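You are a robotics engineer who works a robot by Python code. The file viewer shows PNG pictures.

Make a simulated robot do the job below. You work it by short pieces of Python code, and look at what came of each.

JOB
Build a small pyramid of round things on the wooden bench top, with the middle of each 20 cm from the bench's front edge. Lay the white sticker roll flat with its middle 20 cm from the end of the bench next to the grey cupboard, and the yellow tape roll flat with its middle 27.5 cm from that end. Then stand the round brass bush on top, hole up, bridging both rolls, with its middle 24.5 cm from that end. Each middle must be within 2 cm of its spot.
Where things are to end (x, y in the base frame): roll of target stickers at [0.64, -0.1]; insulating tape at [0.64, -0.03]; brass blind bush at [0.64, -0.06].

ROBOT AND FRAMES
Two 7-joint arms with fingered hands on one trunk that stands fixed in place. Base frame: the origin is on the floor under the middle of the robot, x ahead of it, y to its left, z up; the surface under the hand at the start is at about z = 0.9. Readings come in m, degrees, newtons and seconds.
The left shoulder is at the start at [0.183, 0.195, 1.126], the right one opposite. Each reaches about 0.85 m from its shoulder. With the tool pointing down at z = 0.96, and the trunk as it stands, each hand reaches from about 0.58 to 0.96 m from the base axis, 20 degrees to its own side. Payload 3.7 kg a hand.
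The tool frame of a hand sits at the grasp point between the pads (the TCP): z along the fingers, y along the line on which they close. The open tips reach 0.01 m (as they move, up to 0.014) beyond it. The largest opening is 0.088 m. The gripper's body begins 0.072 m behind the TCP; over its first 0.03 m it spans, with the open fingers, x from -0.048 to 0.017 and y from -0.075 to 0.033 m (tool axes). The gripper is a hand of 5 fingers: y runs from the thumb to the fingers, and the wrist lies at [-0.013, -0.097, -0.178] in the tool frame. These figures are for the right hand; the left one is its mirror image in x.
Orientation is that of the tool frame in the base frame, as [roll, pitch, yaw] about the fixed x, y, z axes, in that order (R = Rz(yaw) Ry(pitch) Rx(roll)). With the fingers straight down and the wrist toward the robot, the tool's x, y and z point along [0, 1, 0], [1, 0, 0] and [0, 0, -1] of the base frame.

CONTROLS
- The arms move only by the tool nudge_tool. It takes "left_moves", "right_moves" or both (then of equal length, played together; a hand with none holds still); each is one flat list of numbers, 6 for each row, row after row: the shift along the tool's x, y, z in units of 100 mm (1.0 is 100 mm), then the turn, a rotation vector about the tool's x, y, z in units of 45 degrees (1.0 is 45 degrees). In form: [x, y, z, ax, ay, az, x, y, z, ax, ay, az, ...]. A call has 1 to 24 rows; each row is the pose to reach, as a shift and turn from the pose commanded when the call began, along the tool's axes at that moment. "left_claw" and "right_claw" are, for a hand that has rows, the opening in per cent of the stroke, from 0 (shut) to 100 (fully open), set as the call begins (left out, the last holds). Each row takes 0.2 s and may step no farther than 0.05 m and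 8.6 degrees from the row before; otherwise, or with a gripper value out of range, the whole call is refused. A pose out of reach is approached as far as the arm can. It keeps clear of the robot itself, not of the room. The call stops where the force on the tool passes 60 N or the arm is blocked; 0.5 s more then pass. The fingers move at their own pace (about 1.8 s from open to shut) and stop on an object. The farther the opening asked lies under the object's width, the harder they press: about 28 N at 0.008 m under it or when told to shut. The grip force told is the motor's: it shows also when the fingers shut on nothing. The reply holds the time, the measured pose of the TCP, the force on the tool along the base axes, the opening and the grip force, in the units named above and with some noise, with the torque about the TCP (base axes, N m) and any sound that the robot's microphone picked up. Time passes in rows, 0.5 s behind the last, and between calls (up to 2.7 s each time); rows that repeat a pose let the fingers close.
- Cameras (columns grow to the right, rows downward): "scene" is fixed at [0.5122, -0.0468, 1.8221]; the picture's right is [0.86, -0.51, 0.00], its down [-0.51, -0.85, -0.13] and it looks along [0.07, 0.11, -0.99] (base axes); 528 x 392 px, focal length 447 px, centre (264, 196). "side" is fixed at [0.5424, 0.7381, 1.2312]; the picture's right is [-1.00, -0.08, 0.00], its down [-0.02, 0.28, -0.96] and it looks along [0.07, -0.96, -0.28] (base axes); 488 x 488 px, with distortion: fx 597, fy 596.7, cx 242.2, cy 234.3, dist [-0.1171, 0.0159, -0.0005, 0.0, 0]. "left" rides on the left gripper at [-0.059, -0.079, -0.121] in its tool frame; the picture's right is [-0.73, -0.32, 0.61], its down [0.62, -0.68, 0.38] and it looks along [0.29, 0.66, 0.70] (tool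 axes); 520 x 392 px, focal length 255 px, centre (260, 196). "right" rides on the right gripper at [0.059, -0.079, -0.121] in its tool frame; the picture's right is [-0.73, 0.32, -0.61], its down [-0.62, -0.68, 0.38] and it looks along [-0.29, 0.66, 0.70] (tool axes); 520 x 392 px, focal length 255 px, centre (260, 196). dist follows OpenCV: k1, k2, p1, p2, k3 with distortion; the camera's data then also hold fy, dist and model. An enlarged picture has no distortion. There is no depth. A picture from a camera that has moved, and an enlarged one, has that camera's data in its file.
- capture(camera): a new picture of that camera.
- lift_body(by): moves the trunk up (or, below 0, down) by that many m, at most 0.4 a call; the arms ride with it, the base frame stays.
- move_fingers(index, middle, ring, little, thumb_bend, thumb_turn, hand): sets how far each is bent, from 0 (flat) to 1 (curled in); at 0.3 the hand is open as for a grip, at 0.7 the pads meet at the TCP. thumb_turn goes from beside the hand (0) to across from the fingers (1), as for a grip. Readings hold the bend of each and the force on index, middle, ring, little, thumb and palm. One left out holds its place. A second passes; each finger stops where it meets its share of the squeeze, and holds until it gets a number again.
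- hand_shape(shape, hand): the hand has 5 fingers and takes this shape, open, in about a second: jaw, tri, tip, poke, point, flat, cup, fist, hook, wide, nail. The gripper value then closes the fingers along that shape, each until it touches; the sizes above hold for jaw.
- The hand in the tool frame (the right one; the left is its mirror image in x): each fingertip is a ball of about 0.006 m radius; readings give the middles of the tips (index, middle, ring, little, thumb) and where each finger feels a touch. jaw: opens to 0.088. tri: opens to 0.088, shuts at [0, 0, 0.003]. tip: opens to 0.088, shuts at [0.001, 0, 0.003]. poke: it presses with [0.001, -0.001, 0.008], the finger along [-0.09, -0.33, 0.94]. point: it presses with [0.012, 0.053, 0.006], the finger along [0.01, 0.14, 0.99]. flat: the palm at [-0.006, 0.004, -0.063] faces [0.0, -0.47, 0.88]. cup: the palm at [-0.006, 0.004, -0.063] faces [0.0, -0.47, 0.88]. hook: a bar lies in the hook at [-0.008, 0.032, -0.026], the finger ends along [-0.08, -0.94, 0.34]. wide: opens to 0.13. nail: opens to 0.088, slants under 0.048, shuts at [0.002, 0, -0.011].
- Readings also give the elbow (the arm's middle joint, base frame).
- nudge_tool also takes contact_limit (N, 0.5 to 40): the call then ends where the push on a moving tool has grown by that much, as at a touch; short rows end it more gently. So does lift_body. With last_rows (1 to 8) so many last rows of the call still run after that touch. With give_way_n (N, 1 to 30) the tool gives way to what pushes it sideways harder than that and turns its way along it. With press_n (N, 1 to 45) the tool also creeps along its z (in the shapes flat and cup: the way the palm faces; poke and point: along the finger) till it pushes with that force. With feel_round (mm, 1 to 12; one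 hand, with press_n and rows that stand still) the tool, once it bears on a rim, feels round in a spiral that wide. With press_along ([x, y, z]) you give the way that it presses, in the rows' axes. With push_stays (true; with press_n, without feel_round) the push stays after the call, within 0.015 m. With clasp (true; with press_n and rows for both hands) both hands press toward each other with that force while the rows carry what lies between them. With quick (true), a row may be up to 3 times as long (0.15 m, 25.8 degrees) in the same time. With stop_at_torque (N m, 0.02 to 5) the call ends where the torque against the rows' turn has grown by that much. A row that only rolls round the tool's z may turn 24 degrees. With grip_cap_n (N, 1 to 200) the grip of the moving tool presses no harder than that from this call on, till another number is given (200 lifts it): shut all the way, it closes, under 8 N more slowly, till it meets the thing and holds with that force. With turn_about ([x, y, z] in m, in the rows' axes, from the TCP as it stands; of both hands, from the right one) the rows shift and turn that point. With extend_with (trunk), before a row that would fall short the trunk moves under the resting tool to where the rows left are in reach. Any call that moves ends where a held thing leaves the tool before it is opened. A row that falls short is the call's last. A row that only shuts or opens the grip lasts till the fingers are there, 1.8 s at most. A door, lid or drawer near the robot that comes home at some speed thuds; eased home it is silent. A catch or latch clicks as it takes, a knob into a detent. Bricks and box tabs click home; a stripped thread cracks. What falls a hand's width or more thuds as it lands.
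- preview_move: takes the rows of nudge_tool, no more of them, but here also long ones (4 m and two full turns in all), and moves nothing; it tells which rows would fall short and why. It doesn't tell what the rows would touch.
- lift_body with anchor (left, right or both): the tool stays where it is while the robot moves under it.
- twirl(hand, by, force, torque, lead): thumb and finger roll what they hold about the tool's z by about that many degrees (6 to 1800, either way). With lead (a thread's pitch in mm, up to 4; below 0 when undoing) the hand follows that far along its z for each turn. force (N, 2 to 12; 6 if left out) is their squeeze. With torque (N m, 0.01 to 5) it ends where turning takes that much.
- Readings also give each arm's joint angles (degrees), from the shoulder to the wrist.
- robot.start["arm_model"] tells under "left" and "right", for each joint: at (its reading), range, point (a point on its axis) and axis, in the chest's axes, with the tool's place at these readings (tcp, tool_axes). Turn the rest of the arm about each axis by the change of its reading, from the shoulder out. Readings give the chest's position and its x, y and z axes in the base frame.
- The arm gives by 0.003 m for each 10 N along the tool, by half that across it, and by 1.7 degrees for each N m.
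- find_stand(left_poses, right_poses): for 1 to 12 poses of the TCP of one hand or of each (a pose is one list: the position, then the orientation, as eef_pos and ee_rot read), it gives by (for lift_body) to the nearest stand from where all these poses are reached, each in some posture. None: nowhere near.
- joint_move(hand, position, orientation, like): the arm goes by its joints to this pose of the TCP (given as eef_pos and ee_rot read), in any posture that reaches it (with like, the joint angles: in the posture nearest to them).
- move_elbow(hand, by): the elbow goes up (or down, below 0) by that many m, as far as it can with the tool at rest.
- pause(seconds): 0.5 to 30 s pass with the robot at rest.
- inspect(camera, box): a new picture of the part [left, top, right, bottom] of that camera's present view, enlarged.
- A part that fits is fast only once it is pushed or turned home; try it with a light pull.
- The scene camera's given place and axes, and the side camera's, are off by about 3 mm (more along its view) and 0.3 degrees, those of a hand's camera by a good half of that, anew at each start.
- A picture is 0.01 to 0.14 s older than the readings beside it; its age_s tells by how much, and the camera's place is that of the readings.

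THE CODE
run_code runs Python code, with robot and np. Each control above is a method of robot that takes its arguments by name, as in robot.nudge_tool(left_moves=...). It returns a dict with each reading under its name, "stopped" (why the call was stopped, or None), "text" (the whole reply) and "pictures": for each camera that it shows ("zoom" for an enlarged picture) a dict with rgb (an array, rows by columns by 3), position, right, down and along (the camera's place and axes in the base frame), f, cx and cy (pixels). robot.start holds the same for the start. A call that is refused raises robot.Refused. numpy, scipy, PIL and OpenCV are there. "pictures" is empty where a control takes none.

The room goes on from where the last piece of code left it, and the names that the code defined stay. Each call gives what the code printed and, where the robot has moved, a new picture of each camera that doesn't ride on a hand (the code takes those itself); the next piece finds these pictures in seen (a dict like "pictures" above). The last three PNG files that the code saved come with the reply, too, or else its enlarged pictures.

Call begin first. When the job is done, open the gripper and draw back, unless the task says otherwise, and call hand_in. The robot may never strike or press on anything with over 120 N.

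Request:
begin()

```text
The code runs in /workdir/runs/start0.
t: 0.0
left_eef_pos: [0.5117, 0.2192, 1.0954]
left_ee_rot: [-180.0, 0.1, 90.0]
left_force: [-0.3, 0.0, 0.1]
left_ft_torque: [0.01, -0.01, 0.01]
left_grip_width: 0.088
left_grip_force: 0.0
left_shape: jaw
left_bend: [0.3, 0.3, 0.3, 0.3, 0.3, 0.97]
left_finger forces: [0.1, 0.0, 0.0, 0.1, 0.0, 0.1]
left_fingertips: [[-0.0049, 0.0493, 0.0022], [0.0091, 0.0499, 0.0033], [0.0226, 0.0494, 0.0003], [0.036, 0.0475, -0.0166], [-0.0001, -0.0504, 0.001]]
left_joint angles: [95.5, 57.9, -28.2, 139.8, 77.4, -115.2, 63.4]
left_elbow: [0.37, 0.4706, 1.0835]
right_eef_pos: [0.5516, -0.2328, 1.1382]
right_ee_rot: [-180.0, -0.1, 90.0]
right_force: [-0.1, -0.6, -0.9]
right_ft_torque: [0.01, 0.01, 0.0]
right_grip_width: 0.0876
right_grip_force: 0.0
right_shape: jaw
right_bend: [0.3, 0.3, 0.3, 0.3, 0.3, 0.97]
right_finger forces: [0.0, 0.0, 0.0, 0.0, 0.1, 0.1]
right_fingertips: [[0.0054, 0.0493, 0.0012], [-0.0091, 0.0499, 0.0036], [-0.023, 0.0499, -0.001], [-0.0356, 0.0484, -0.0159], [-0.0004, -0.0494, 0.0014]]
right_joint angles: [104.8, 56.1, -33.6, 128.1, -103.1, 114.7, -123.8]
right_elbow: [0.3835, -0.4611, 1.1099]
trunk travel left (down, up): [-0.15, 0.265]
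chest position: [0.1654, 0.0003, 1.1337]
chest axes: [[0.8935, 0.0, -0.4492], [0.0, 1.0, 0.0], [0.4492, 0.0, 0.8935]]
at 0 s; pictures: scene, side
```

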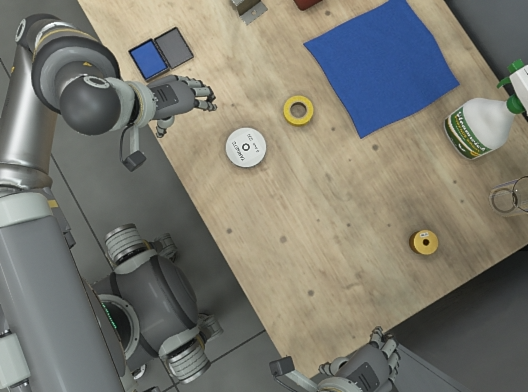

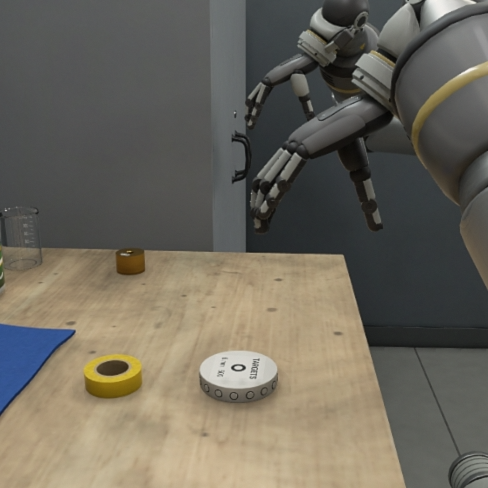

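```python
import numpy as np, cv2
from PIL import Image
print(robot.start.keys())
for k,v in robot.start['pictures'].items():
    print(k,{a:(b if a!='rgb' else b.shape) for a,b in v.items()})
print(robot.start['arm_model'])
Z={}
for n,b in dict(w=[216,118,276,178],y=[270,82,330,142],b=[394,212,454,272]).items():
    r=robot.inspect(camera='scene',box=b); Z[n]=r['pictures']['zoom']
    print({a:(b if a!='rgb' else b.shape) for a,b in Z[n].items()})
    Image.fromarray(Z[n]['rgb']).save(f'z_{n}.png')
```

```text
dict_keys(['stopped', 'text', 't', 'left_eef_pos', 'left_ee_rot', 'left_force', 'left_ft_torque', 'left_grip_width', 'left_grip_force', 'left_shape', 'left_bend', 'left_finger forces', 'left_fingertips', 'left_joint angles', 'left_elbow', 'right_eef_pos', 'right_ee_rot', 'right_force', 'right_ft_torque', 'right_grip_width', 'right_grip_force', 'right_shape', 'right_bend', 'right_finger forces', 'right_fingertips', 'right_joint angles', 'right_elbow', 'trunk travel left (down, up)', 'chest position', 'chest axes', 'pictures', 'arm_model'])
scene {'position': array([ 0.5122, -0.0468,  1.8221]), 'right': array([ 0.8595, -0.5111,  0.    ]), 'down': array([-0.5067, -0.852 , -0.1316]), 'along': array([ 0.0673,  0.1131, -0.9913]), 'f': 447.4, 'cx': 264.0, 'cy': 196.0, 'age_s': 0.076, 'rgb': (392, 528, 3)}
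right {'position': array([ 0.4728, -0.1725,  1.2579]), 'right': array([ 0.3234, -0.7251,  0.608 ]), 'down': array([-0.6807, -0.6246, -0.383 ]), 'along': array([ 0.6574, -0.29  , -0.6955]), 'f': 254.7, 'cx': 260.0, 'cy': 196.0, 'age_s': 0.041, 'rgb': (392, 520, 3)}
left {'position': array([0.4311, 0.1588, 1.2159]), 'right': array([-0.3223, -0.7253, -0.6082]), 'down': array([-0.6803,  0.6243, -0.3839]), 'along': array([ 0.6582,  0.29  , -0.6947]), 'f': 254.7, 'cx': 260.0, 'cy': 196.0, 'age_s': 0.025, 'rgb': (392, 520, 3)}
side {'position': array([0.5424, 0.7381, 1.2312]), 'right': array([-0.997 , -0.0772,  0.    ]), 'down': array([-0.0213,  0.2754, -0.9611]), 'along': array([ 0.0742, -0.9582, -0.2762]), 'f': 597.0, 'cx': 242.2, 'cy': 234.3, 'fy': 596.7, 'dist': array([-0.1171,  0.0159, -0.0005,  0.    ,  0.    ]), 'model': 'radial', 'age_s': 0.109, 'rgb': (488, 488, 3)}
{'left': {'at': [95.53, 57.88, -28.24, 139.8, 77.43, -115.17, 63.39], 'range': [[-66.0, 170.0], [-23.0, 147.0], [-147.0, 147.0], [2.0, 144.0], [-164.0, 164.0], [-115.0, 115.0], [-172.0, 172.0]], 'point': [[0.02, 0.125, 0.0], [0.02, 0.195, 0.0], [0.0728, 0.2796, 0.0051], [0.2056, 0.4693, 0.0445], [0.2032, 0.4004, 0.1207], [0.1611, 0.2313, 0.236], [0.2104, 0.2313, 0.2116]], 'axis': [[0.0, -1.0, 0.0], [-0.0963, 0.0, 0.9954], [-0.5292, -0.8469, -0.0512], [0.7882, -0.4684, -0.3992], [0.2015, 0.8093, -0.5518], [-0.396, -0.4479, -0.8016], [-0.8965, -0.0002, 0.443]], 'slides': [False, False, False, False, False, False, False], 'tcp': [0.3276, 0.2188, 0.1207], 'tool_axes': [[-0.0002, 1.0, 0.0001], [0.8934, 0.0001, 0.4494], [0.4494, 0.0002, -0.8934]]}, 'right': {'at': [104.75, 56.15, -33.58, 128.09, -103.12, 114.67, -123.83], 'range': [[-66.0, 170.0], [-23.0, 147.0], [-147.0, 147.0], [2.0, 144.0], [-164.0, 164.0], [-115.0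, 115.0], [-172.0, 172.0]], 'point': [[0.02, -0.125, 0.0], [0.02, -0.195, 0.0], [0.0738, -0.2779, 0.0142], [0.2062, -0.4621, 0.0749], [0.2085, -0.4018, 0.1581], [0.1773, -0.2442, 0.2915], [0.2266, -0.2442, 0.2671]], 'axis': [[0.0, -1.0, 0.0], [0.2547, 0.0, -0.967], [0.5387, -0.8305, 0.1419], [-0.8099, -0.4641, 0.3587], [-0.1497, 0.7548, 0.6386], [-0.3684, 0.5568, -0.7445], [0.8963, 0.0, -0.4435]], 'slides': [False, False, False, False, False, False, False], 'tcp': [0.3437, -0.2316, 0.1761], 'tool_axes': [[0.0001, 1.0, 0.0001], [0.8936, -0.0001, 0.4488], [0.4488, 0.0001, -0.8936]]}}
{'position': array([ 0.5122, -0.0468,  1.8221]), 'right': array([ 0.8595, -0.5111,  0.    ]), 'down': array([-0.5067, -0.852 , -0.1316]), 'along': array([ 0.0673,  0.1131, -0.9913]), 'f': 2922.8, 'cx': 381.6, 'cy': 509.6, 'age_s': 0.076, 'rgb': (392, 528, 3)}
{'position': array([ 0.5122, -0.0468,  1.8221]), 'right': array([ 0.8595, -0.5111,  0.    ]), 'down': array([-0.5067, -0.852 , -0.1316]), 'along': array([ 0.0673,  0.1131, -0.9913]), 'f': 2922.8, 'cx': 28.8, 'cy': 744.8, 'age_s': 0.076, 'rgb': (392, 528, 3)}
{'position': array([ 0.5122, -0.0468,  1.8221]), 'right': array([ 0.8595, -0.5111,  0.    ]), 'down': array([-0.5067, -0.852 , -0.1316]), 'along': array([ 0.0673,  0.1131, -0.9913]), 'f': 2922.8, 'cx': -781.3, 'cy': -104.5, 'age_s': 0.076, 'rgb': (392, 528, 3)}
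at 0 s; pictures: z_w.png, z_y.png, z_b.png
```

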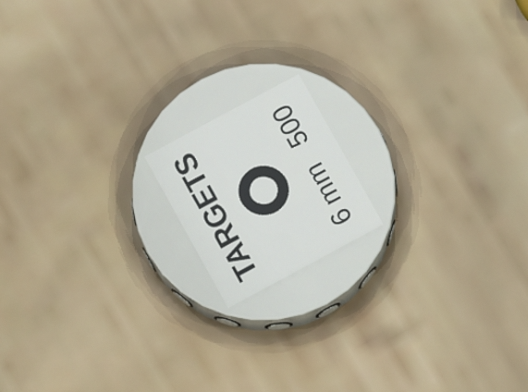

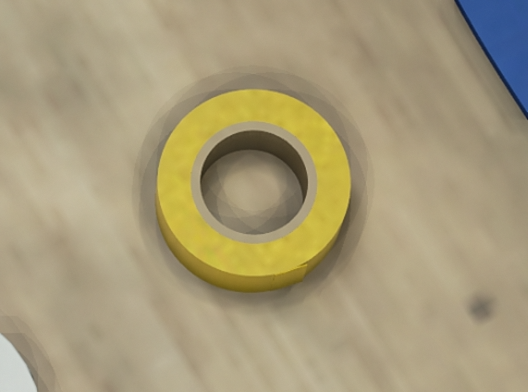

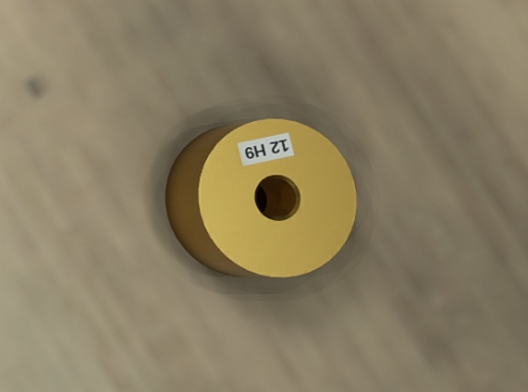

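```python
S={}
for n,b in dict(w=[188,326,288,426],y=[66,326,166,426],b=[90,220,170,300]).items():
    r=robot.inspect(camera='side',box=b); S[n]=r['pictures']['zoom']
    print({a:(b if a!='rgb' else b.shape) for a,b in S[n].items()})
    Image.fromarray(S[n]['rgb']).save(f's_{n}.png')
```

```text
{'position': array([0.5424, 0.7381, 1.2312]), 'right': array([-0.997 , -0.0772,  0.    ]), 'down': array([-0.0213,  0.2754, -0.9611]), 'along': array([ 0.0742, -0.9582, -0.2762]), 'f': 2844.4, 'cx': 264.2, 'cy': -438.7, 'age_s': 0.109, 'rgb': (488, 488, 3)}
{'position': array([0.5424, 0.7381, 1.2312]), 'right': array([-0.997 , -0.0772,  0.    ]), 'down': array([-0.0213,  0.2754, -0.9611]), 'along': array([ 0.0742, -0.9582, -0.2762]), 'f': 2796.4, 'cx': 845.8, 'cy': -432.1, 'age_s': 0.109, 'rgb': (488, 488, 3)}
{'position': array([0.5424, 0.7381, 1.2312]), 'right': array([-0.997 , -0.0772,  0.    ]), 'down': array([-0.0213,  0.2754, -0.9611]), 'along': array([ 0.0742, -0.9582, -0.2762]), 'f': 3586.3, 'cx': 922.5, 'cy': 87.9, 'age_s': 0.109, 'rgb': (488, 488, 3)}
at 0 s; pictures: s_w.png, s_y.png, s_b.png
```

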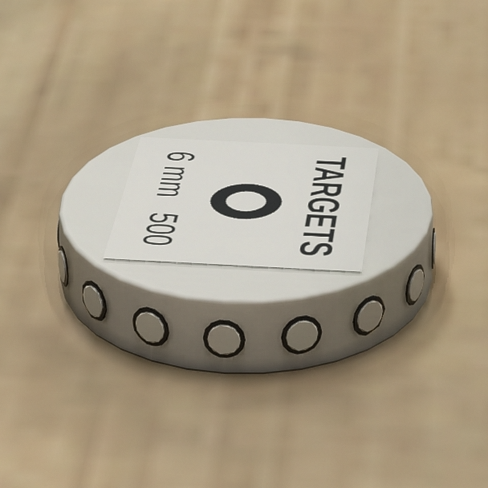

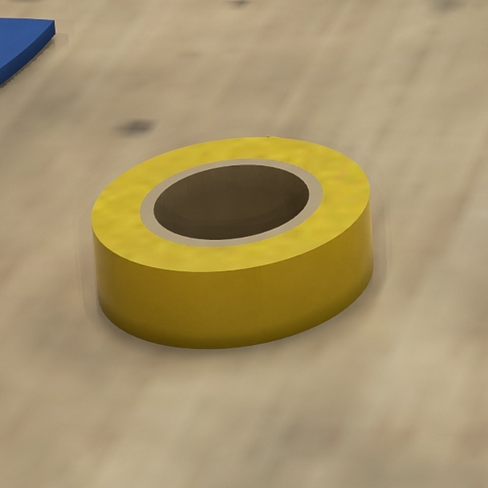

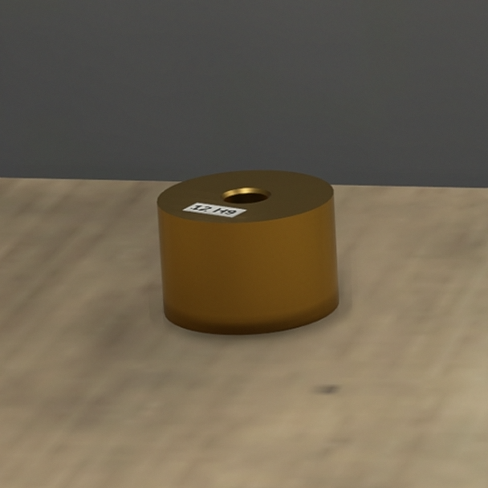

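```python
def ray(p,u,v):
    x=(u-p['cx'])/p['f']; y=(v-p['cy'])/p.get('fy',p['f'])
    if 'dist' in p:
        K=np.array([[p['f'],0,p['cx']],[0,p.get('fy',p['f']),p['cy']],[0,0,1]])
        x,y=cv2.undistortPoints(np.array([[[u,v]]],float),K,np.array(p['dist']))[0,0]
    d=x*np.array(p['right'])+y*np.array(p['down'])+np.array(p['along'])
    return np.array(p['position']),d/np.linalg.norm(d)
def onz(p,u,v,z):
    o,d=ray(p,u,v); return o+d*(z-o[2])/d[2]
def tri(*a):
    A=np.zeros((3,3));b=np.zeros(3);rs=[ray(*x) for x in a]
    for o,d in rs:
        M=np.eye(3)-np.outer(d,d);A+=M;b+=M@o
    X=np.linalg.solve(A,b)
    return X,[np.linalg.norm(np.cross(X-o,d)) for o,d in rs]
def proj(p,X):
    d=np.array(X)-p['position']; z=d@p['along']
    x=d@p['right']/z;y=d@p['down']/z
    if 'dist' in p:
        r=x*x+y*y;k=1+p['dist'][0]*r+p['dist'][1]*r*r;x*=k;y*=k
    return np.array([p['cx']+p['f']*x,p['cy']+p.get('fy',p['f'])*y])
np.set_printoptions(precision=4,suppress=True)
W=tri((Z['w'],263.5,190),(S['w'],245.5,201));print(W)
Y=tri((Z['y'],254,182),(S['y'],231.5,202));print(Y)
B=tri((Z['b'],277.5,197.5),(S['b'],246,195));print(B)
for n,X,px,pz,top,bot in [('w',W[0],374,262,(246,303),(246,373)),('y',Y[0],280,193,(225,271),(225,348)),('b',B[0],176,158,(246,222),(246,334))]:
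    ds=(X-S[n]['position'])@S[n]['along']; dz=(X-Z[n]['position'])@Z[n]['along']
    print(n,px*ds/S[n]['f'],pz*dz/Z[n]['f'])
    P=onz(S[n],*top,X[2]);o,d=ray(S[n],*bot);Q=o+d*(P[1]-o[1])/d[1];print(P,Q,P[2]-Q[2])
sc=robot.start['pictures']['scene'];sd=robot.start['pictures']['side']
for uv in [(78,0),(180,187),(270,345),(395,325),(527,238)]: print(uv,onz(sc,*uv,0.9))
for uv in [(343,254),(403,487),(60,249)]: print(uv,onz(sd,*uv,0.9))
Image.fromarray(robot.start['pictures']['left']['rgb']).save('l.png')
Image.fromarray(robot.start['pictures']['right']['rgb']).save('r.png')
Image.fromarray(sc['rgb']).resize((1056,784),Image.LANCZOS).save('sc.png')
```

```text
(array([0.5925, 0.1637, 0.9156]), [np.float64(0.0013616676630304819), np.float64(0.0013616676630304819)])
(array([0.728 , 0.1761, 0.9154]), [np.float64(0.0011375621977370973), np.float64(0.0011375621977372295)])
(array([ 0.802 , -0.1891,  0.929 ]), [np.float64(0.0002258680026851983), np.float64(0.0002258680026850545)])
w 0.08432047126247497 0.0831712717528126
[0.5873 0.2074 0.9156] [0.5874 0.2074 0.8989] 0.016712604318792845
y 0.0640293725505287 0.06197389578212787
[0.7194 0.2065 0.9154] [0.7205 0.2065 0.8964] 0.019050673914594696
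b 0.04864183264965067 0.04804171794199653
[ 0.7955 -0.1654  0.929 ] [ 0.7972 -0.1654  0.8969] 0.03213766217258196
(78, 0) [0.445  0.6434 0.9   ]
(180, 187) [0.434  0.1642 0.9   ]
(270, 345) [ 0.4321 -0.2049  0.9   ]
(395, 325) [ 0.6671 -0.2996  0.9   ]
(527, 238) [ 0.9945 -0.2924  0.9   ]
(343, 254) [ 0.4398 -0.2963  0.9   ]
(403, 487) [0.4415 0.3293 0.9   ]
(60, 249) [ 0.9632 -0.2852  0.9   ]
at 0 s; pictures: l.png, r.png, sc.png
```

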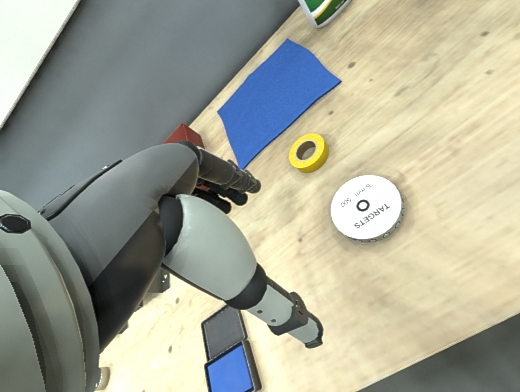

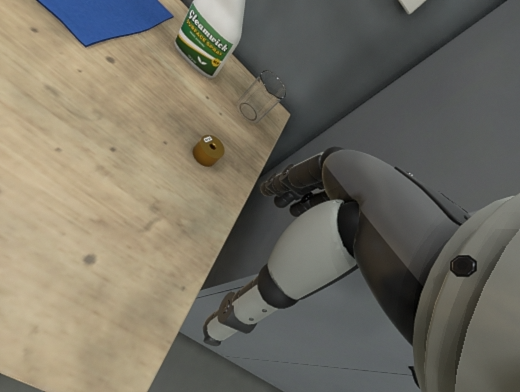

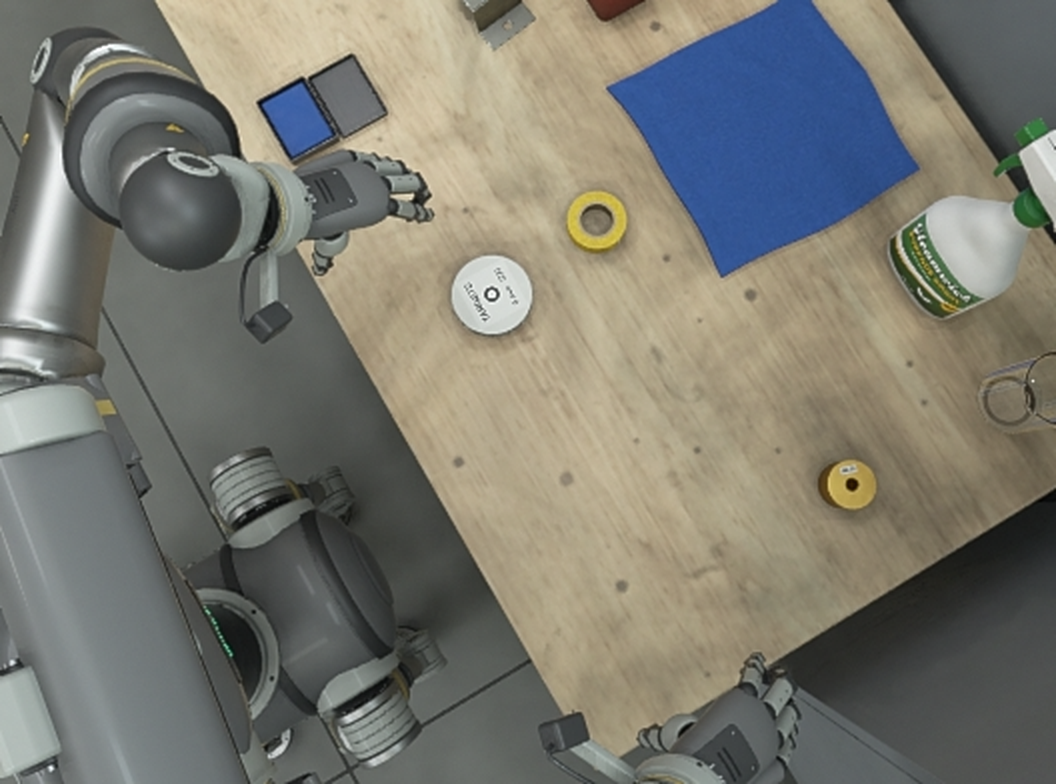

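```python
from scipy.spatial.transform import Rotation as Rot
last=dict(robot.start)
def Rm(e): return Rot.from_euler('xyz',e,degrees=True).as_matrix()
def upd(r):
    for k,v in r.items():
        if k!='pictures': last[k]=v
    return r
def pose(h): return np.array(last[h+'_eef_pos']),Rm(last[h+'_ee_rot'])
def rows_to(h,wps,step=0.03,astep=6,start=None):
    p0,R0=start if start is not None else pose(h)
    rows=[];pp,Rp=p0,R0
    for p,e in wps:
        p=np.array(p,float);R=Rm(e) if e is not None else Rp
        rv=Rot.from_matrix(Rp.T@R).as_rotvec()
        n=max(1,int(np.ceil(max(np.linalg.norm(p-pp)/step,np.degrees(np.linalg.norm(rv))/astep))))
        for i in range(1,n+1):
            q=pp+(p-pp)*i/n;Q=Rp@Rot.from_rotvec(rv*i/n).as_matrix()
            rows.append(list(R0.T@(q-p0)*10)+list(np.degrees(Rot.from_matrix(R0.T@Q).as_rotvec())/45))
        pp,Rp=p,R
    return rows
def flat(rows): return [float(x) for r in rows for x in r]
def show(r,h):
    print('t',r.get('t'),'stopped',r['stopped'])
    for k in ['eef_pos','ee_rot','force','ft_torque','grip_width','grip_force','finger forces','fingertips','joint angles','elbow']:
        print('  ',k,r.get(h+'_'+k))
def go(h,wps,step=0.03,astep=6,hold=0,claw=None,quiet=False,**kw):
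    rows=rows_to(h,wps,step,astep); rows+= [rows[-1]]*hold
    a={h+'_moves':flat(rows)}
    if claw is not None: a[h+'_claw']=claw
    r=upd(robot.nudge_tool(**a,**kw))
    if not quiet: show(r,h)
    return r
def prev(h,wps,step=0.1,astep=30):
    r=robot.preview_move(**{h+'_moves':flat(rows_to(h,wps,step,astep))});print(r['text']);return r
D=[180,0,90]
prev('left',[([0.5925,0.1637,1.0],D),([0.5925,0.1637,0.908],D),([0.5925,0.1637,0.97],D),([0.64,-0.1,0.97],D),([0.64,-0.1,0.908],D)])
prev('left',[([0.728,0.176,1.0],D),([0.728,0.176,0.908],D),([0.728,0.176,0.97],D),([0.64,-0.025,0.97],D),([0.64,-0.025,0.908],D)])
prev('right',[([0.802,-0.189,1.0],D),([0.802,-0.189,0.915],D),([0.802,-0.189,0.99],D),([0.64,-0.06,0.99],D),([0.64,-0.06,0.93],D)])
print(robot.find_stand(left_poses=[[0.5925,0.1637,0.908]+D,[0.64,-0.1,0.908]+D,[0.728,0.176,0.908]+D,[0.64,-0.025,0.908]+D])['text'])
```

```text
every row is in reach
left fingertips at the last pose, as now bent (base frame): [[0.689, -0.105, 0.906], [0.69, -0.091, 0.905], [0.69, -0.077, 0.908], [0.688, -0.064, 0.924], [0.59, -0.1, 0.907]]
every row is in reach
left fingertips at the last pose, as now bent (base frame): [[0.689, -0.03, 0.906], [0.69, -0.016, 0.905], [0.69, -0.002, 0.908], [0.688, 0.011, 0.924], [0.59, -0.025, 0.907]]
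every row is in reach
right fingertips at the last pose, as now bent (base frame): [[0.688, -0.054, 0.928], [0.689, -0.068, 0.927], [0.689, -0.082, 0.93], [0.687, -0.095, 0.946], [0.589, -0.059, 0.929]]
by: 0.0
at 0 s; pictures: scene, side
```

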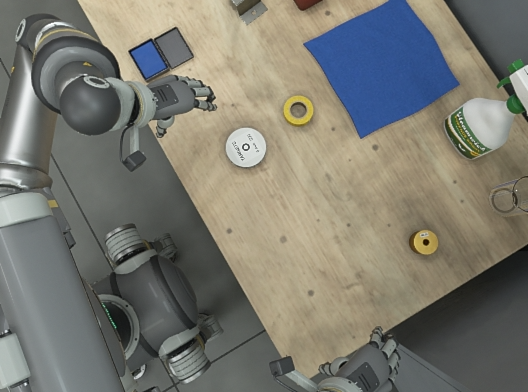

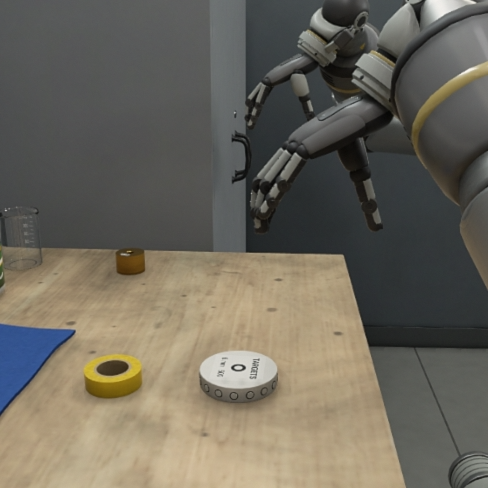

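```python
r=upd(robot.hand_shape(shape='wide',hand='left'));show(r,'left')
r=go('left',[([0.5925,0.1637,1.0],D)],hold=2)
for c in (90,80,70):
    r=go('left',[([0.5925,0.1637,1.0],D)],hold=4,claw=c,quiet=True);print(c,r['left_grip_width'],r['left_fingertips'],r['left_eef_pos'])
r=go('left',[([0.5925,0.1637,1.0],D)],hold=4,claw=85)
L1=robot.capture(camera='left')['pictures']['left'];Image.fromarray(L1['rgb']).resize((1040,784),Image.LANCZOS).save('l.png')
```

```text
t 0.9 stopped None
   eef_pos [0.5117, 0.2192, 1.0954]
   ee_rot [-180.0, 0.1, 90.0]
   force [-0.1, 0.2, -0.3]
   ft_torque [0.02, 0.01, -0.01]
   grip_width 0.127
   grip_force 0.0
   finger forces [0.0, 0.0, 0.1, 0.1, 0.0, 0.0]
   fingertips [[-0.0051, 0.0688, -0.0104], [0.0088, 0.0685, -0.0096], [0.0227, 0.0668, -0.011], [0.0369, 0.0608, -0.0268], [0.0014, -0.0694, -0.012]]
   joint angles [95.5, 57.9, -28.2, 139.8, 77.4, -115.2, 63.4]
   elbow [0.37, 0.4706, 1.0835]
t 2.5 stopped None
   eef_pos [0.5916, 0.1638, 1.001]
   ee_rot [-180.0, 0.1, 90.0]
   force [-0.2, -0.8, 0.0]
   ft_torque [0.0, -0.01, 0.0]
   grip_width 0.13
   grip_force 0.0
   finger forces [0.1, 0.1, 0.2, 0.0, 0.1, 0.0]
   fingertips [[-0.0049, 0.0696, -0.0117], [0.0091, 0.0706, -0.0116], [0.023, 0.0711, -0.013], [0.038, 0.0638, -0.0298], [0.0004, -0.0705, -0.0128]]
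   joint angles [94.3, 51.8, -53.1, 131.5, 55.7, -100.2, 64.8]
   elbow [0.3992, 0.4401, 1.0576]
90 0.1209 [[-0.0045, 0.0641, -0.0067], [0.0094, 0.0639, -0.0058], [0.023, 0.0653, -0.0093], [0.0374, 0.0601, -0.0267], [-0.0011, -0.0655, -0.0077]] [0.5936, 0.1625, 1.0002]
80 0.1052 [[-0.0052, 0.0567, -0.0008], [0.009, 0.0582, -0.0011], [0.0231, 0.0577, -0.004], [0.0361, 0.0564, -0.0224], [-0.0002, -0.0577, -0.0035]] [0.5921, 0.1646, 1.0003]
70 0.0921 [[-0.0044, 0.0511, 0.0011], [0.0082, 0.051, 0.003], [0.0226, 0.0523, -0.001], [0.0366, 0.0484, -0.0172], [0.0001, -0.052, 0.0002]] [0.5934, 0.1633, 0.9995]
t 7.4 stopped None
   eef_pos [0.5915, 0.1642, 0.9996]
   ee_rot [-179.6, -0.3, 90.1]
   force [0.6, -0.1, 0.2]
   ft_torque [-0.01, 0.0, -0.01]
   grip_width 0.111
   grip_force 0.2
   finger forces [0.0, 0.0, 0.0, 0.0, 0.1, 0.1]
   fingertips [[-0.0053, 0.0593, -0.0056], [0.0086, 0.0614, -0.0041], [0.0227, 0.061, -0.0063], [0.0357, 0.0584, -0.0246], [-0.0013, -0.0606, -0.0055]]
   joint angles [94.3, 51.8, -53.0, 131.5, 56.0, -100.5, 64.7]
   elbow [0.3973, 0.4418, 1.0559]
at 7 s; pictures: scene, side, l.png
```

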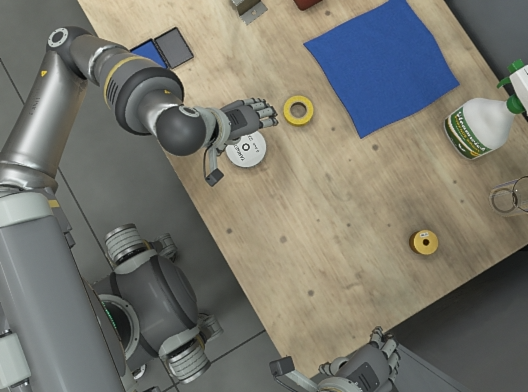

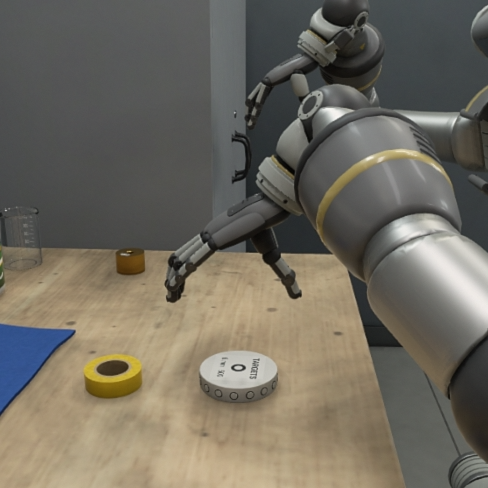

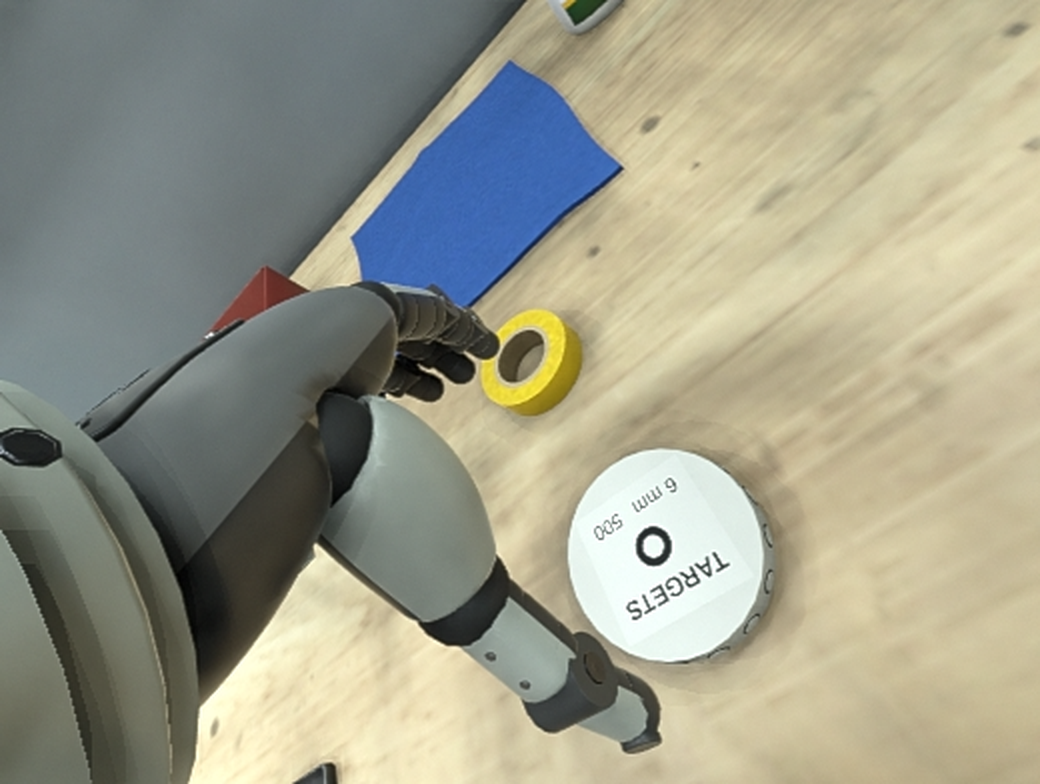

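```python
L0=robot.start['pictures']['left']
print(tri((L1,653.5/2,546.5/2),(Z['w'],263.5,190),(S['w'],245.5,201),(L0,363,205.5)))
print(tri((L1,653.5/2,546.5/2),(L0,363,205.5)))
print(onz(L1,653.5/2,546.5/2,0.9156),onz(L0,363,205.5,0.9156),onz(Z['w'],263.5,190,0.9156),onz(S['w'],245.5,201,0.9156))
print(onz(L1,521/2,355.5/2,0.918),onz(L0,306,150.5,0.918),onz(Z['y'],254,182,0.918),onz(S['y'],231.5,202,0.918))
print(tri((L1,521/2,355.5/2),(L0,306,150.5),(Z['y'],254,182),(S['y'],231.5,202)))
```

```text
(array([0.5908, 0.165 , 0.915 ]), [np.float64(0.0026412416845350804), np.float64(0.0032476557543562714), np.float64(0.001059741574080892), np.float64(0.0012496775018625784)])
(array([0.5868, 0.165 , 0.9197]), [np.float64(7.830109977557134e-05), np.float64(7.830109977551495e-05)])
[0.5883 0.1662 0.9156] [0.5891 0.1651 0.9156] [0.5938 0.1638 0.9156] [0.5911 0.1639 0.9156]
[0.7228 0.1784 0.918 ] [0.7232 0.178  0.918 ] [0.7285 0.1757 0.918 ] [0.7252 0.1811 0.918 ]
(array([0.7271, 0.1779, 0.9151]), [np.float64(0.0019479755163649708), np.float64(0.000855017590080073), np.float64(0.0025462799526292153), np.float64(0.0011256007725751638)])
at 7 s; pictures: none, as the robot has not moved
```

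```python
r=go('left',[([0.590,0.161,0.935],D)],hold=3,claw=80,step=0.02)
r=go('left',[([0.590,0.161,0.900],D)],step=0.003,contact_limit=3)
print(r['text'])
L=robot.capture(camera='left')['pictures']['left'];Image.fromarray(L['rgb']).resize((1040,784),Image.LANCZOS).save('l.png')
z=robot.inspect(camera='side',box=[150,280,330,460])['pictures']['zoom'];Image.fromarray(z['rgb']).save('s.png')
```

```text
t 8.9 stopped None
   eef_pos [0.5903, 0.1616, 0.9358]
   ee_rot [-179.9, 0.0, 90.1]
   force [-0.2, 0.8, 1.2]
   ft_torque [0.0, 0.02, -0.02]
   grip_width 0.1039
   grip_force 0.0
   finger forces [0.0, 0.0, 0.1, 0.1, 0.0, 0.0]
   fingertips [[-0.0047, 0.057, -0.0029], [0.0094, 0.0587, -0.0024], [0.0227, 0.0578, -0.005], [0.0359, 0.0561, -0.022], [-0.0002, -0.058, -0.0025]]
   joint angles [86.5, 53.6, -58.3, 132.6, 46.2, -93.2, 66.6]
   elbow [0.3764, 0.4488, 1.0288]
t 11.8 stopped stopped in row 12 (left hand): the force on the tool changed by as much as was asked; the commanded pose now lies on the row's line, as far along as the tool got
   eef_pos [0.5896, 0.1615, 0.9049]
   ee_rot [179.7, 0.1, 90.0]
   force [-0.2, 0.6, 2.4]
   ft_torque [0.03, -0.1, -0.01]
   grip_width 0.1044
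   grip_force 0.0
   finger forces [0.0, 2.1, 0.0, 0.0, 0.0, 0.0]
   fingertips [[-0.0047, 0.057, -0.0029], [0.0086, 0.0584, -0.001], [0.0227, 0.0578, -0.005], [0.0359, 0.0561, -0.022], [-0.0004, -0.0591, -0.0039]]
   joint angles [82.4, 54.0, -60.2, 132.4, 41.0, -90.0, 67.3]
   elbow [0.3719, 0.4498, 1.0155]
t: 11.8
left_eef_pos: [0.5896, 0.1615, 0.9049]
left_ee_rot: [179.7, 0.1, 90.0]
left_force: [-0.2, 0.6, 2.4]
left_ft_torque: [0.03, -0.1, -0.01]
left_grip_width: 0.1044
left_grip_force: 0.0
left_shape: wide
left_bend: [0.25, 0.25, 0.24, 0.17, 0.01, 1.0]
left_finger forces: [0.0, 2.1, 0.0, 0.0, 0.0, 0.0]
left_fingertips: [[-0.0047, 0.057, -0.0029], [0.0086, 0.0584, -0.001], [0.0227, 0.0578, -0.005], [0.0359, 0.0561, -0.022], [-0.0004, -0.0591, -0.0039]]
left_touch: [-, [0.0073, 0.0607, 0.0055], -, -, -]
left_joint angles: [82.4, 54.0, -60.2, 132.4, 41.0, -90.0, 67.3]
left_elbow: [0.3719, 0.4498, 1.0155]
right_eef_pos: [0.5513, -0.2328, 1.1382]
right_ee_rot: [-180.0, -0.1, 90.0]
right_force: [-0.2, 0.6, 0.9]
right_ft_torque: [0.03, 0.0, -0.01]
right_grip_width: 0.0876
right_grip_force: 0.0
right_shape: jaw
right_bend: [0.3, 0.3, 0.3, 0.3, 0.3, 0.97]
right_finger forces: [0.0, 0.0, 0.0, 0.1, 0.0, 0.0]
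right_fingertips: [[0.0054, 0.0493, 0.0012], [-0.0091, 0.0499, 0.0036], [-0.023, 0.0499, -0.001], [-0.0356, 0.0484, -0.0159], [-0.0004, -0.0494, 0.0014]]
right_joint angles: [104.6, 56.2, -33.6, 128.1, -103.2, 114.6, -123.9]
right_elbow: [0.3835, -0.4615, 1.1118]
left joints allow a turn about the tool's z of: [240.0, -90.0]
trunk travel left (down, up): [-0.15, 0.265]
chest position: [0.1649, 0.0003, 1.1341]
chest axes: [[0.8941, 0.0, -0.4479], [0.0, 1.0, 0.0], [0.4479, 0.0, 0.8941]]
stopped in row 12 (left hand): the force on the tool changed by as much as was asked; the commanded pose now lies on the row's line, as far along as the tool got
at 12 s; pictures: scene, side, l.png, s.png
```

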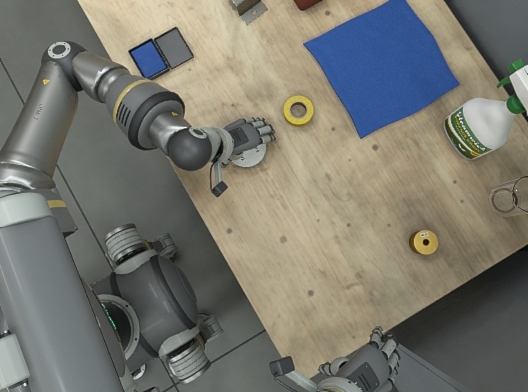

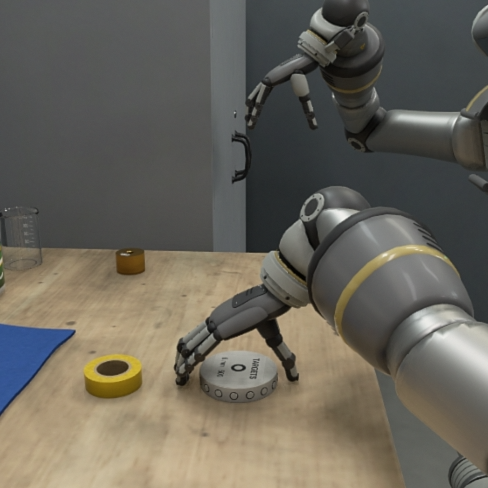

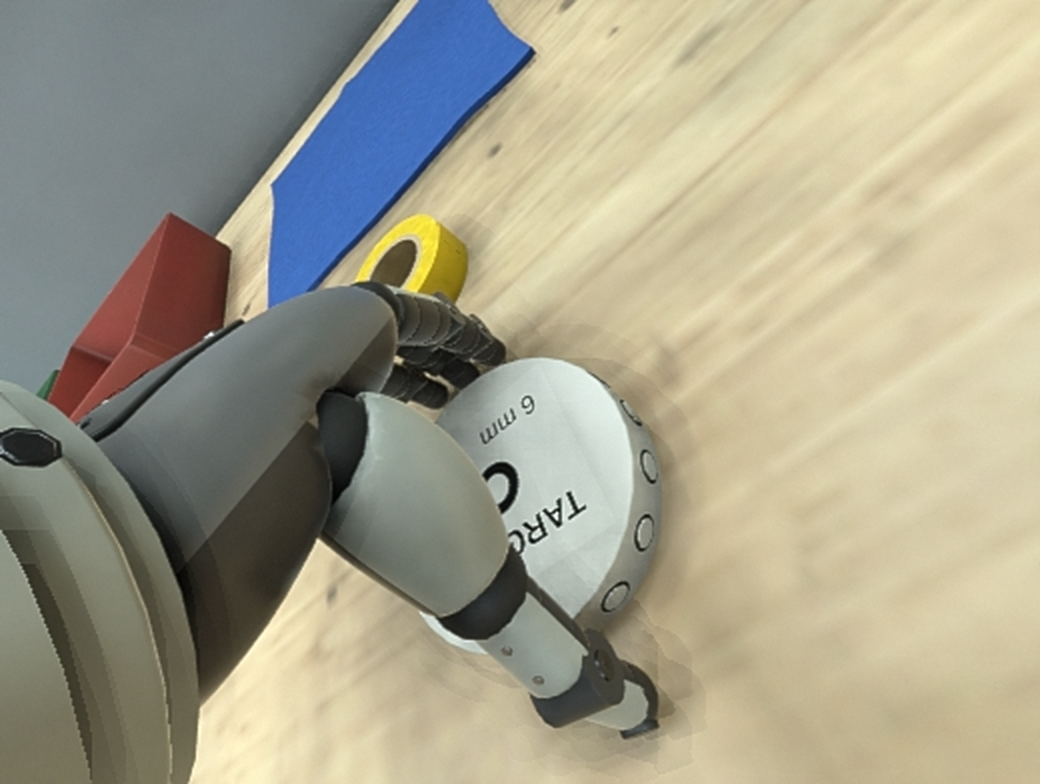

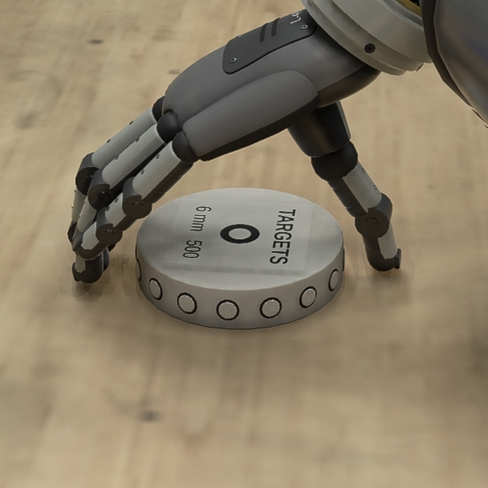

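```python
r=go('left',[([0.590,0.161,0.9103],D)],hold=1,quiet=True)
r=go('left',[([0.590,0.161,0.9103],D)],hold=8,claw=45,grip_cap_n=12)
print(r.get('left_touch'))
L=robot.capture(camera='left')['pictures']['left'];Image.fromarray(L['rgb']).resize((1040,784),Image.LANCZOS).save('l.png')
z=robot.inspect(camera='side',box=[150,280,330,460])['pictures']['zoom'];Image.fromarray(z['rgb']).save('s.png')
```

```text
t 14.5 stopped None
   eef_pos [0.5922, 0.161, 0.9119]
   ee_rot [179.5, 0.1, 90.0]
   force [0.1, -1.1, 2.9]
   ft_torque [-0.02, -0.2, 0.01]
   grip_width 0.0848
   grip_force 11.8
   finger forces [11.6, 3.3, 1.1, 0.0, 13.2, 0.1]
   fingertips [[-0.0053, 0.0471, 0.003], [0.0102, 0.0442, 0.0029], [0.0231, 0.0423, 0.0012], [0.0355, 0.0415, -0.0133], [-0.0001, -0.0476, 0.0016]]
   joint angles [83.1, 53.9, -59.6, 132.3, 41.9, -90.5, 67.0]
   elbow [0.3729, 0.4449, 1.0189]
[[-0.0048, 0.0385, -0.0061], [0.0097, 0.0408, 0.003], [0.0223, 0.0379, 0.0015], None, [-0.0003, -0.0424, -0.0065]]
at 15 s; pictures: scene, side, l.png, s.png
```

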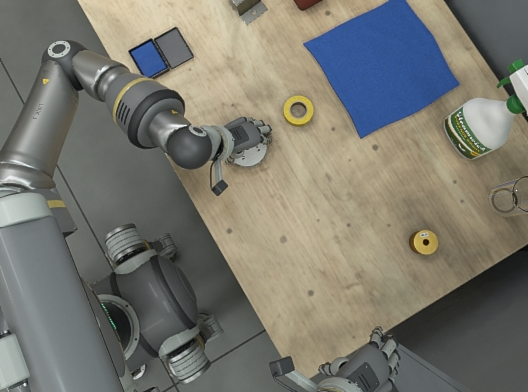

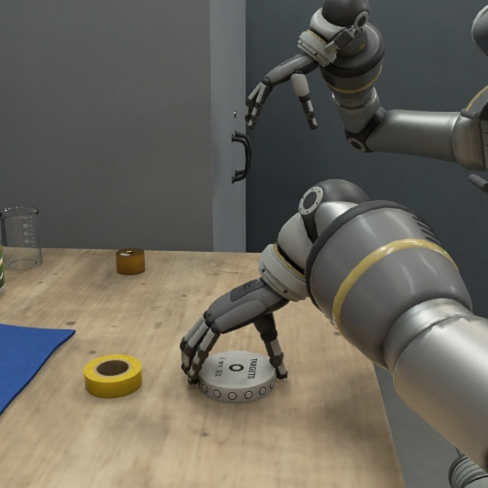

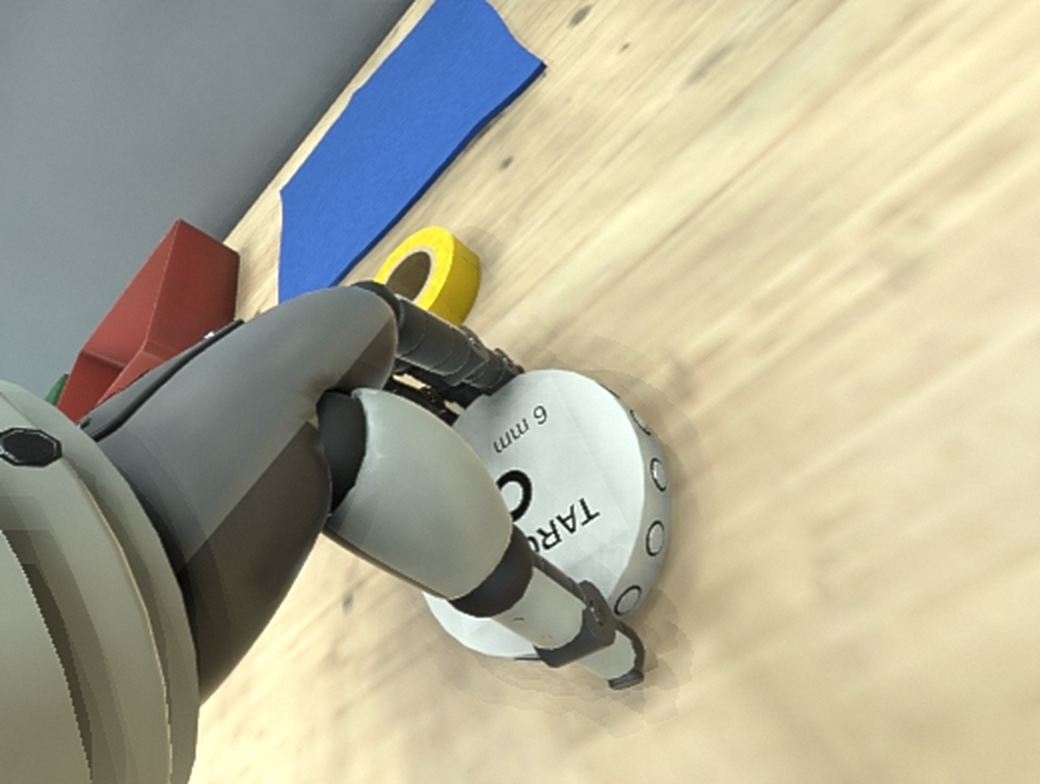

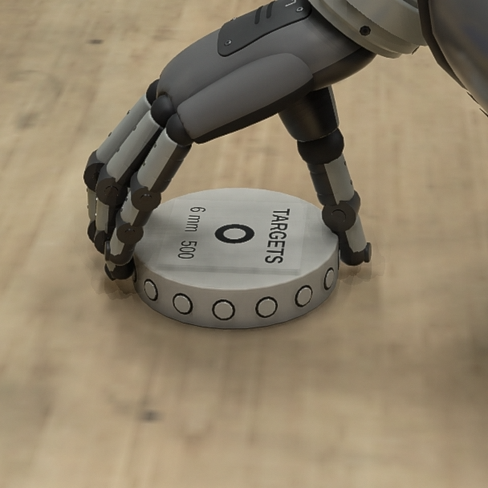

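```python
def look(h,box=None):
    L=robot.capture(camera=h)['pictures'][h];Image.fromarray(L['rgb']).resize((1040,784),Image.LANCZOS).save('hand.png')
    z=None
    if box is not None:
        z=robot.inspect(camera='side',box=box)['pictures']['zoom'];Image.fromarray(z['rgb']).save('s.png')
    return L,z
r=go('left',[([0.592,0.161,0.932],D)],step=0.004,hold=2)
print(r.get('left_touch'))
L,z=look('left',[150,260,330,440])
```

```text
t 16.2 stopped None
   eef_pos [0.592, 0.1609, 0.9315]
   ee_rot [-179.2, 0.0, 89.9]
   force [1.1, -0.5, -0.6]
   ft_torque [0.0, -0.03, -0.05]
   grip_width 0.0792
   grip_force 11.7
   finger forces [10.1, 3.0, 0.9, 0.0, 14.0, 0.0]
   fingertips [[-0.0046, 0.0459, 0.0034], [0.009, 0.0444, 0.0029], [0.023, 0.0429, 0.0003], [0.0355, 0.0415, -0.0133], [0.0002, -0.0488, 0.0022]]
   joint angles [85.5, 53.3, -57.8, 132.1, 46.2, -93.3, 66.1]
   elbow [0.3774, 0.4499, 1.0291]
[[-0.0041, 0.0392, -0.0034], [0.0087, 0.0399, 0.0036], [0.022, 0.0374, -0.0007], None, [-0.0001, -0.0419, -0.0078]]
at 16 s; pictures: scene, side, hand.png, s.png
```

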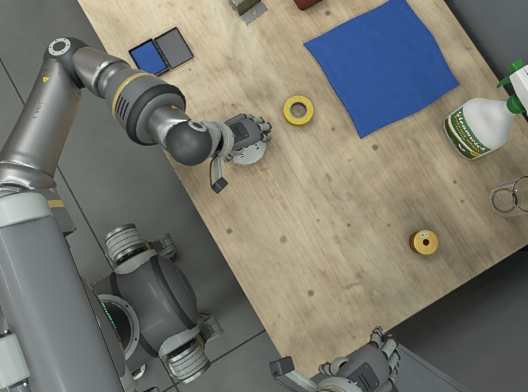

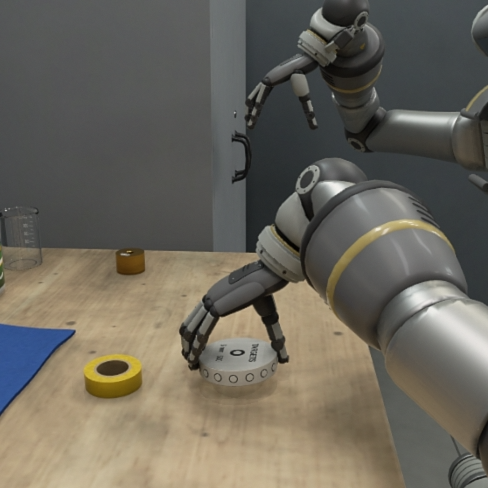

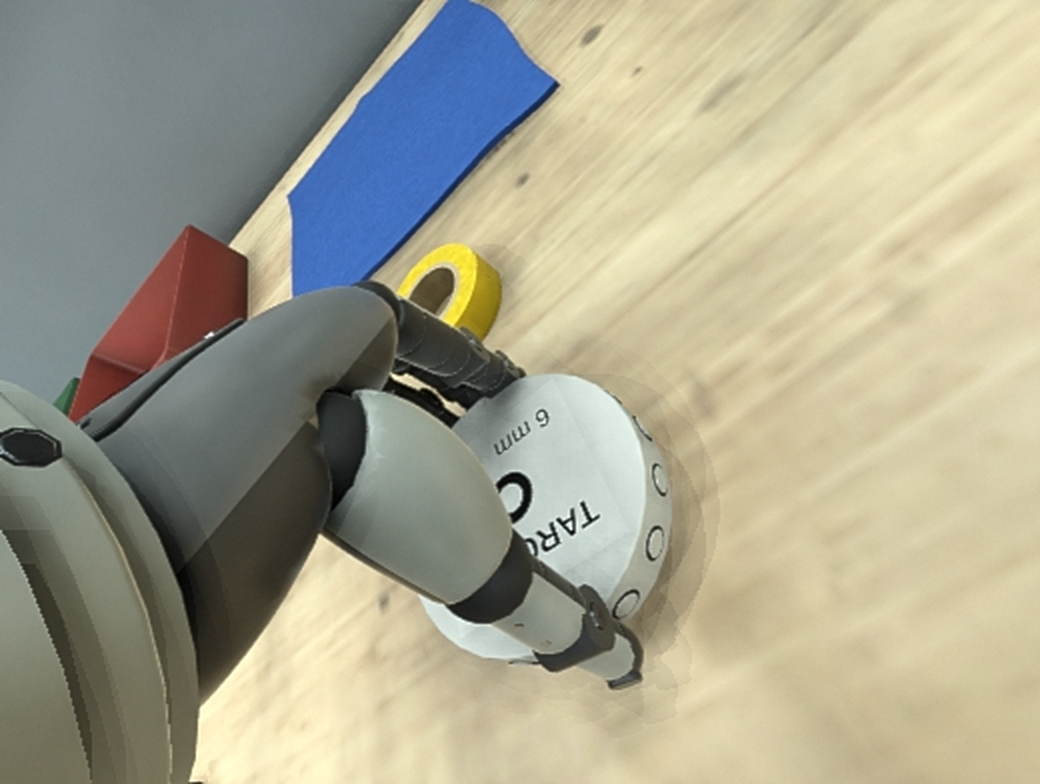

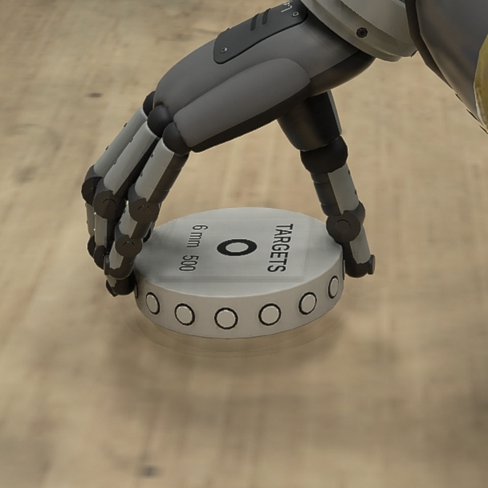

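```python
r=go('left',[([0.592,0.161,0.942],D),([0.641,-0.102,0.942],D),([0.641,-0.102,0.925],D)],step=0.016,hold=2)
print(r.get('left_touch'))
L,z=look('left',[110,220,270,380])
```

```text
t 20.8 stopped None
   eef_pos [0.6408, -0.1034, 0.9224]
   ee_rot [179.8, 0.0, 89.9]
   force [-0.4, 0.4, -1.2]
   ft_torque [0.02, -0.01, -0.02]
   grip_width 0.0786
   grip_force 12.0
   finger forces [8.9, 2.9, 1.4, 0.0, 13.3, 0.0]
   fingertips [[-0.0041, 0.0449, 0.0037], [0.009, 0.0444, 0.0029], [0.023, 0.0429, 0.0003], [0.0355, 0.0415, -0.0133], [0.0008, -0.0483, 0.0017]]
   joint angles [100.2, 7.5, -76.8, 99.4, 37.5, -99.2, 80.7]
   elbow [0.5034, 0.2094, 1.0372]
[[-0.0045, 0.0382, -0.0041], [0.0089, 0.0404, 0.0028], [0.0224, 0.038, -0.0002], None, [0.0012, -0.0429, -0.0077]]
at 21 s; pictures: scene, side, hand.png, s.png
```

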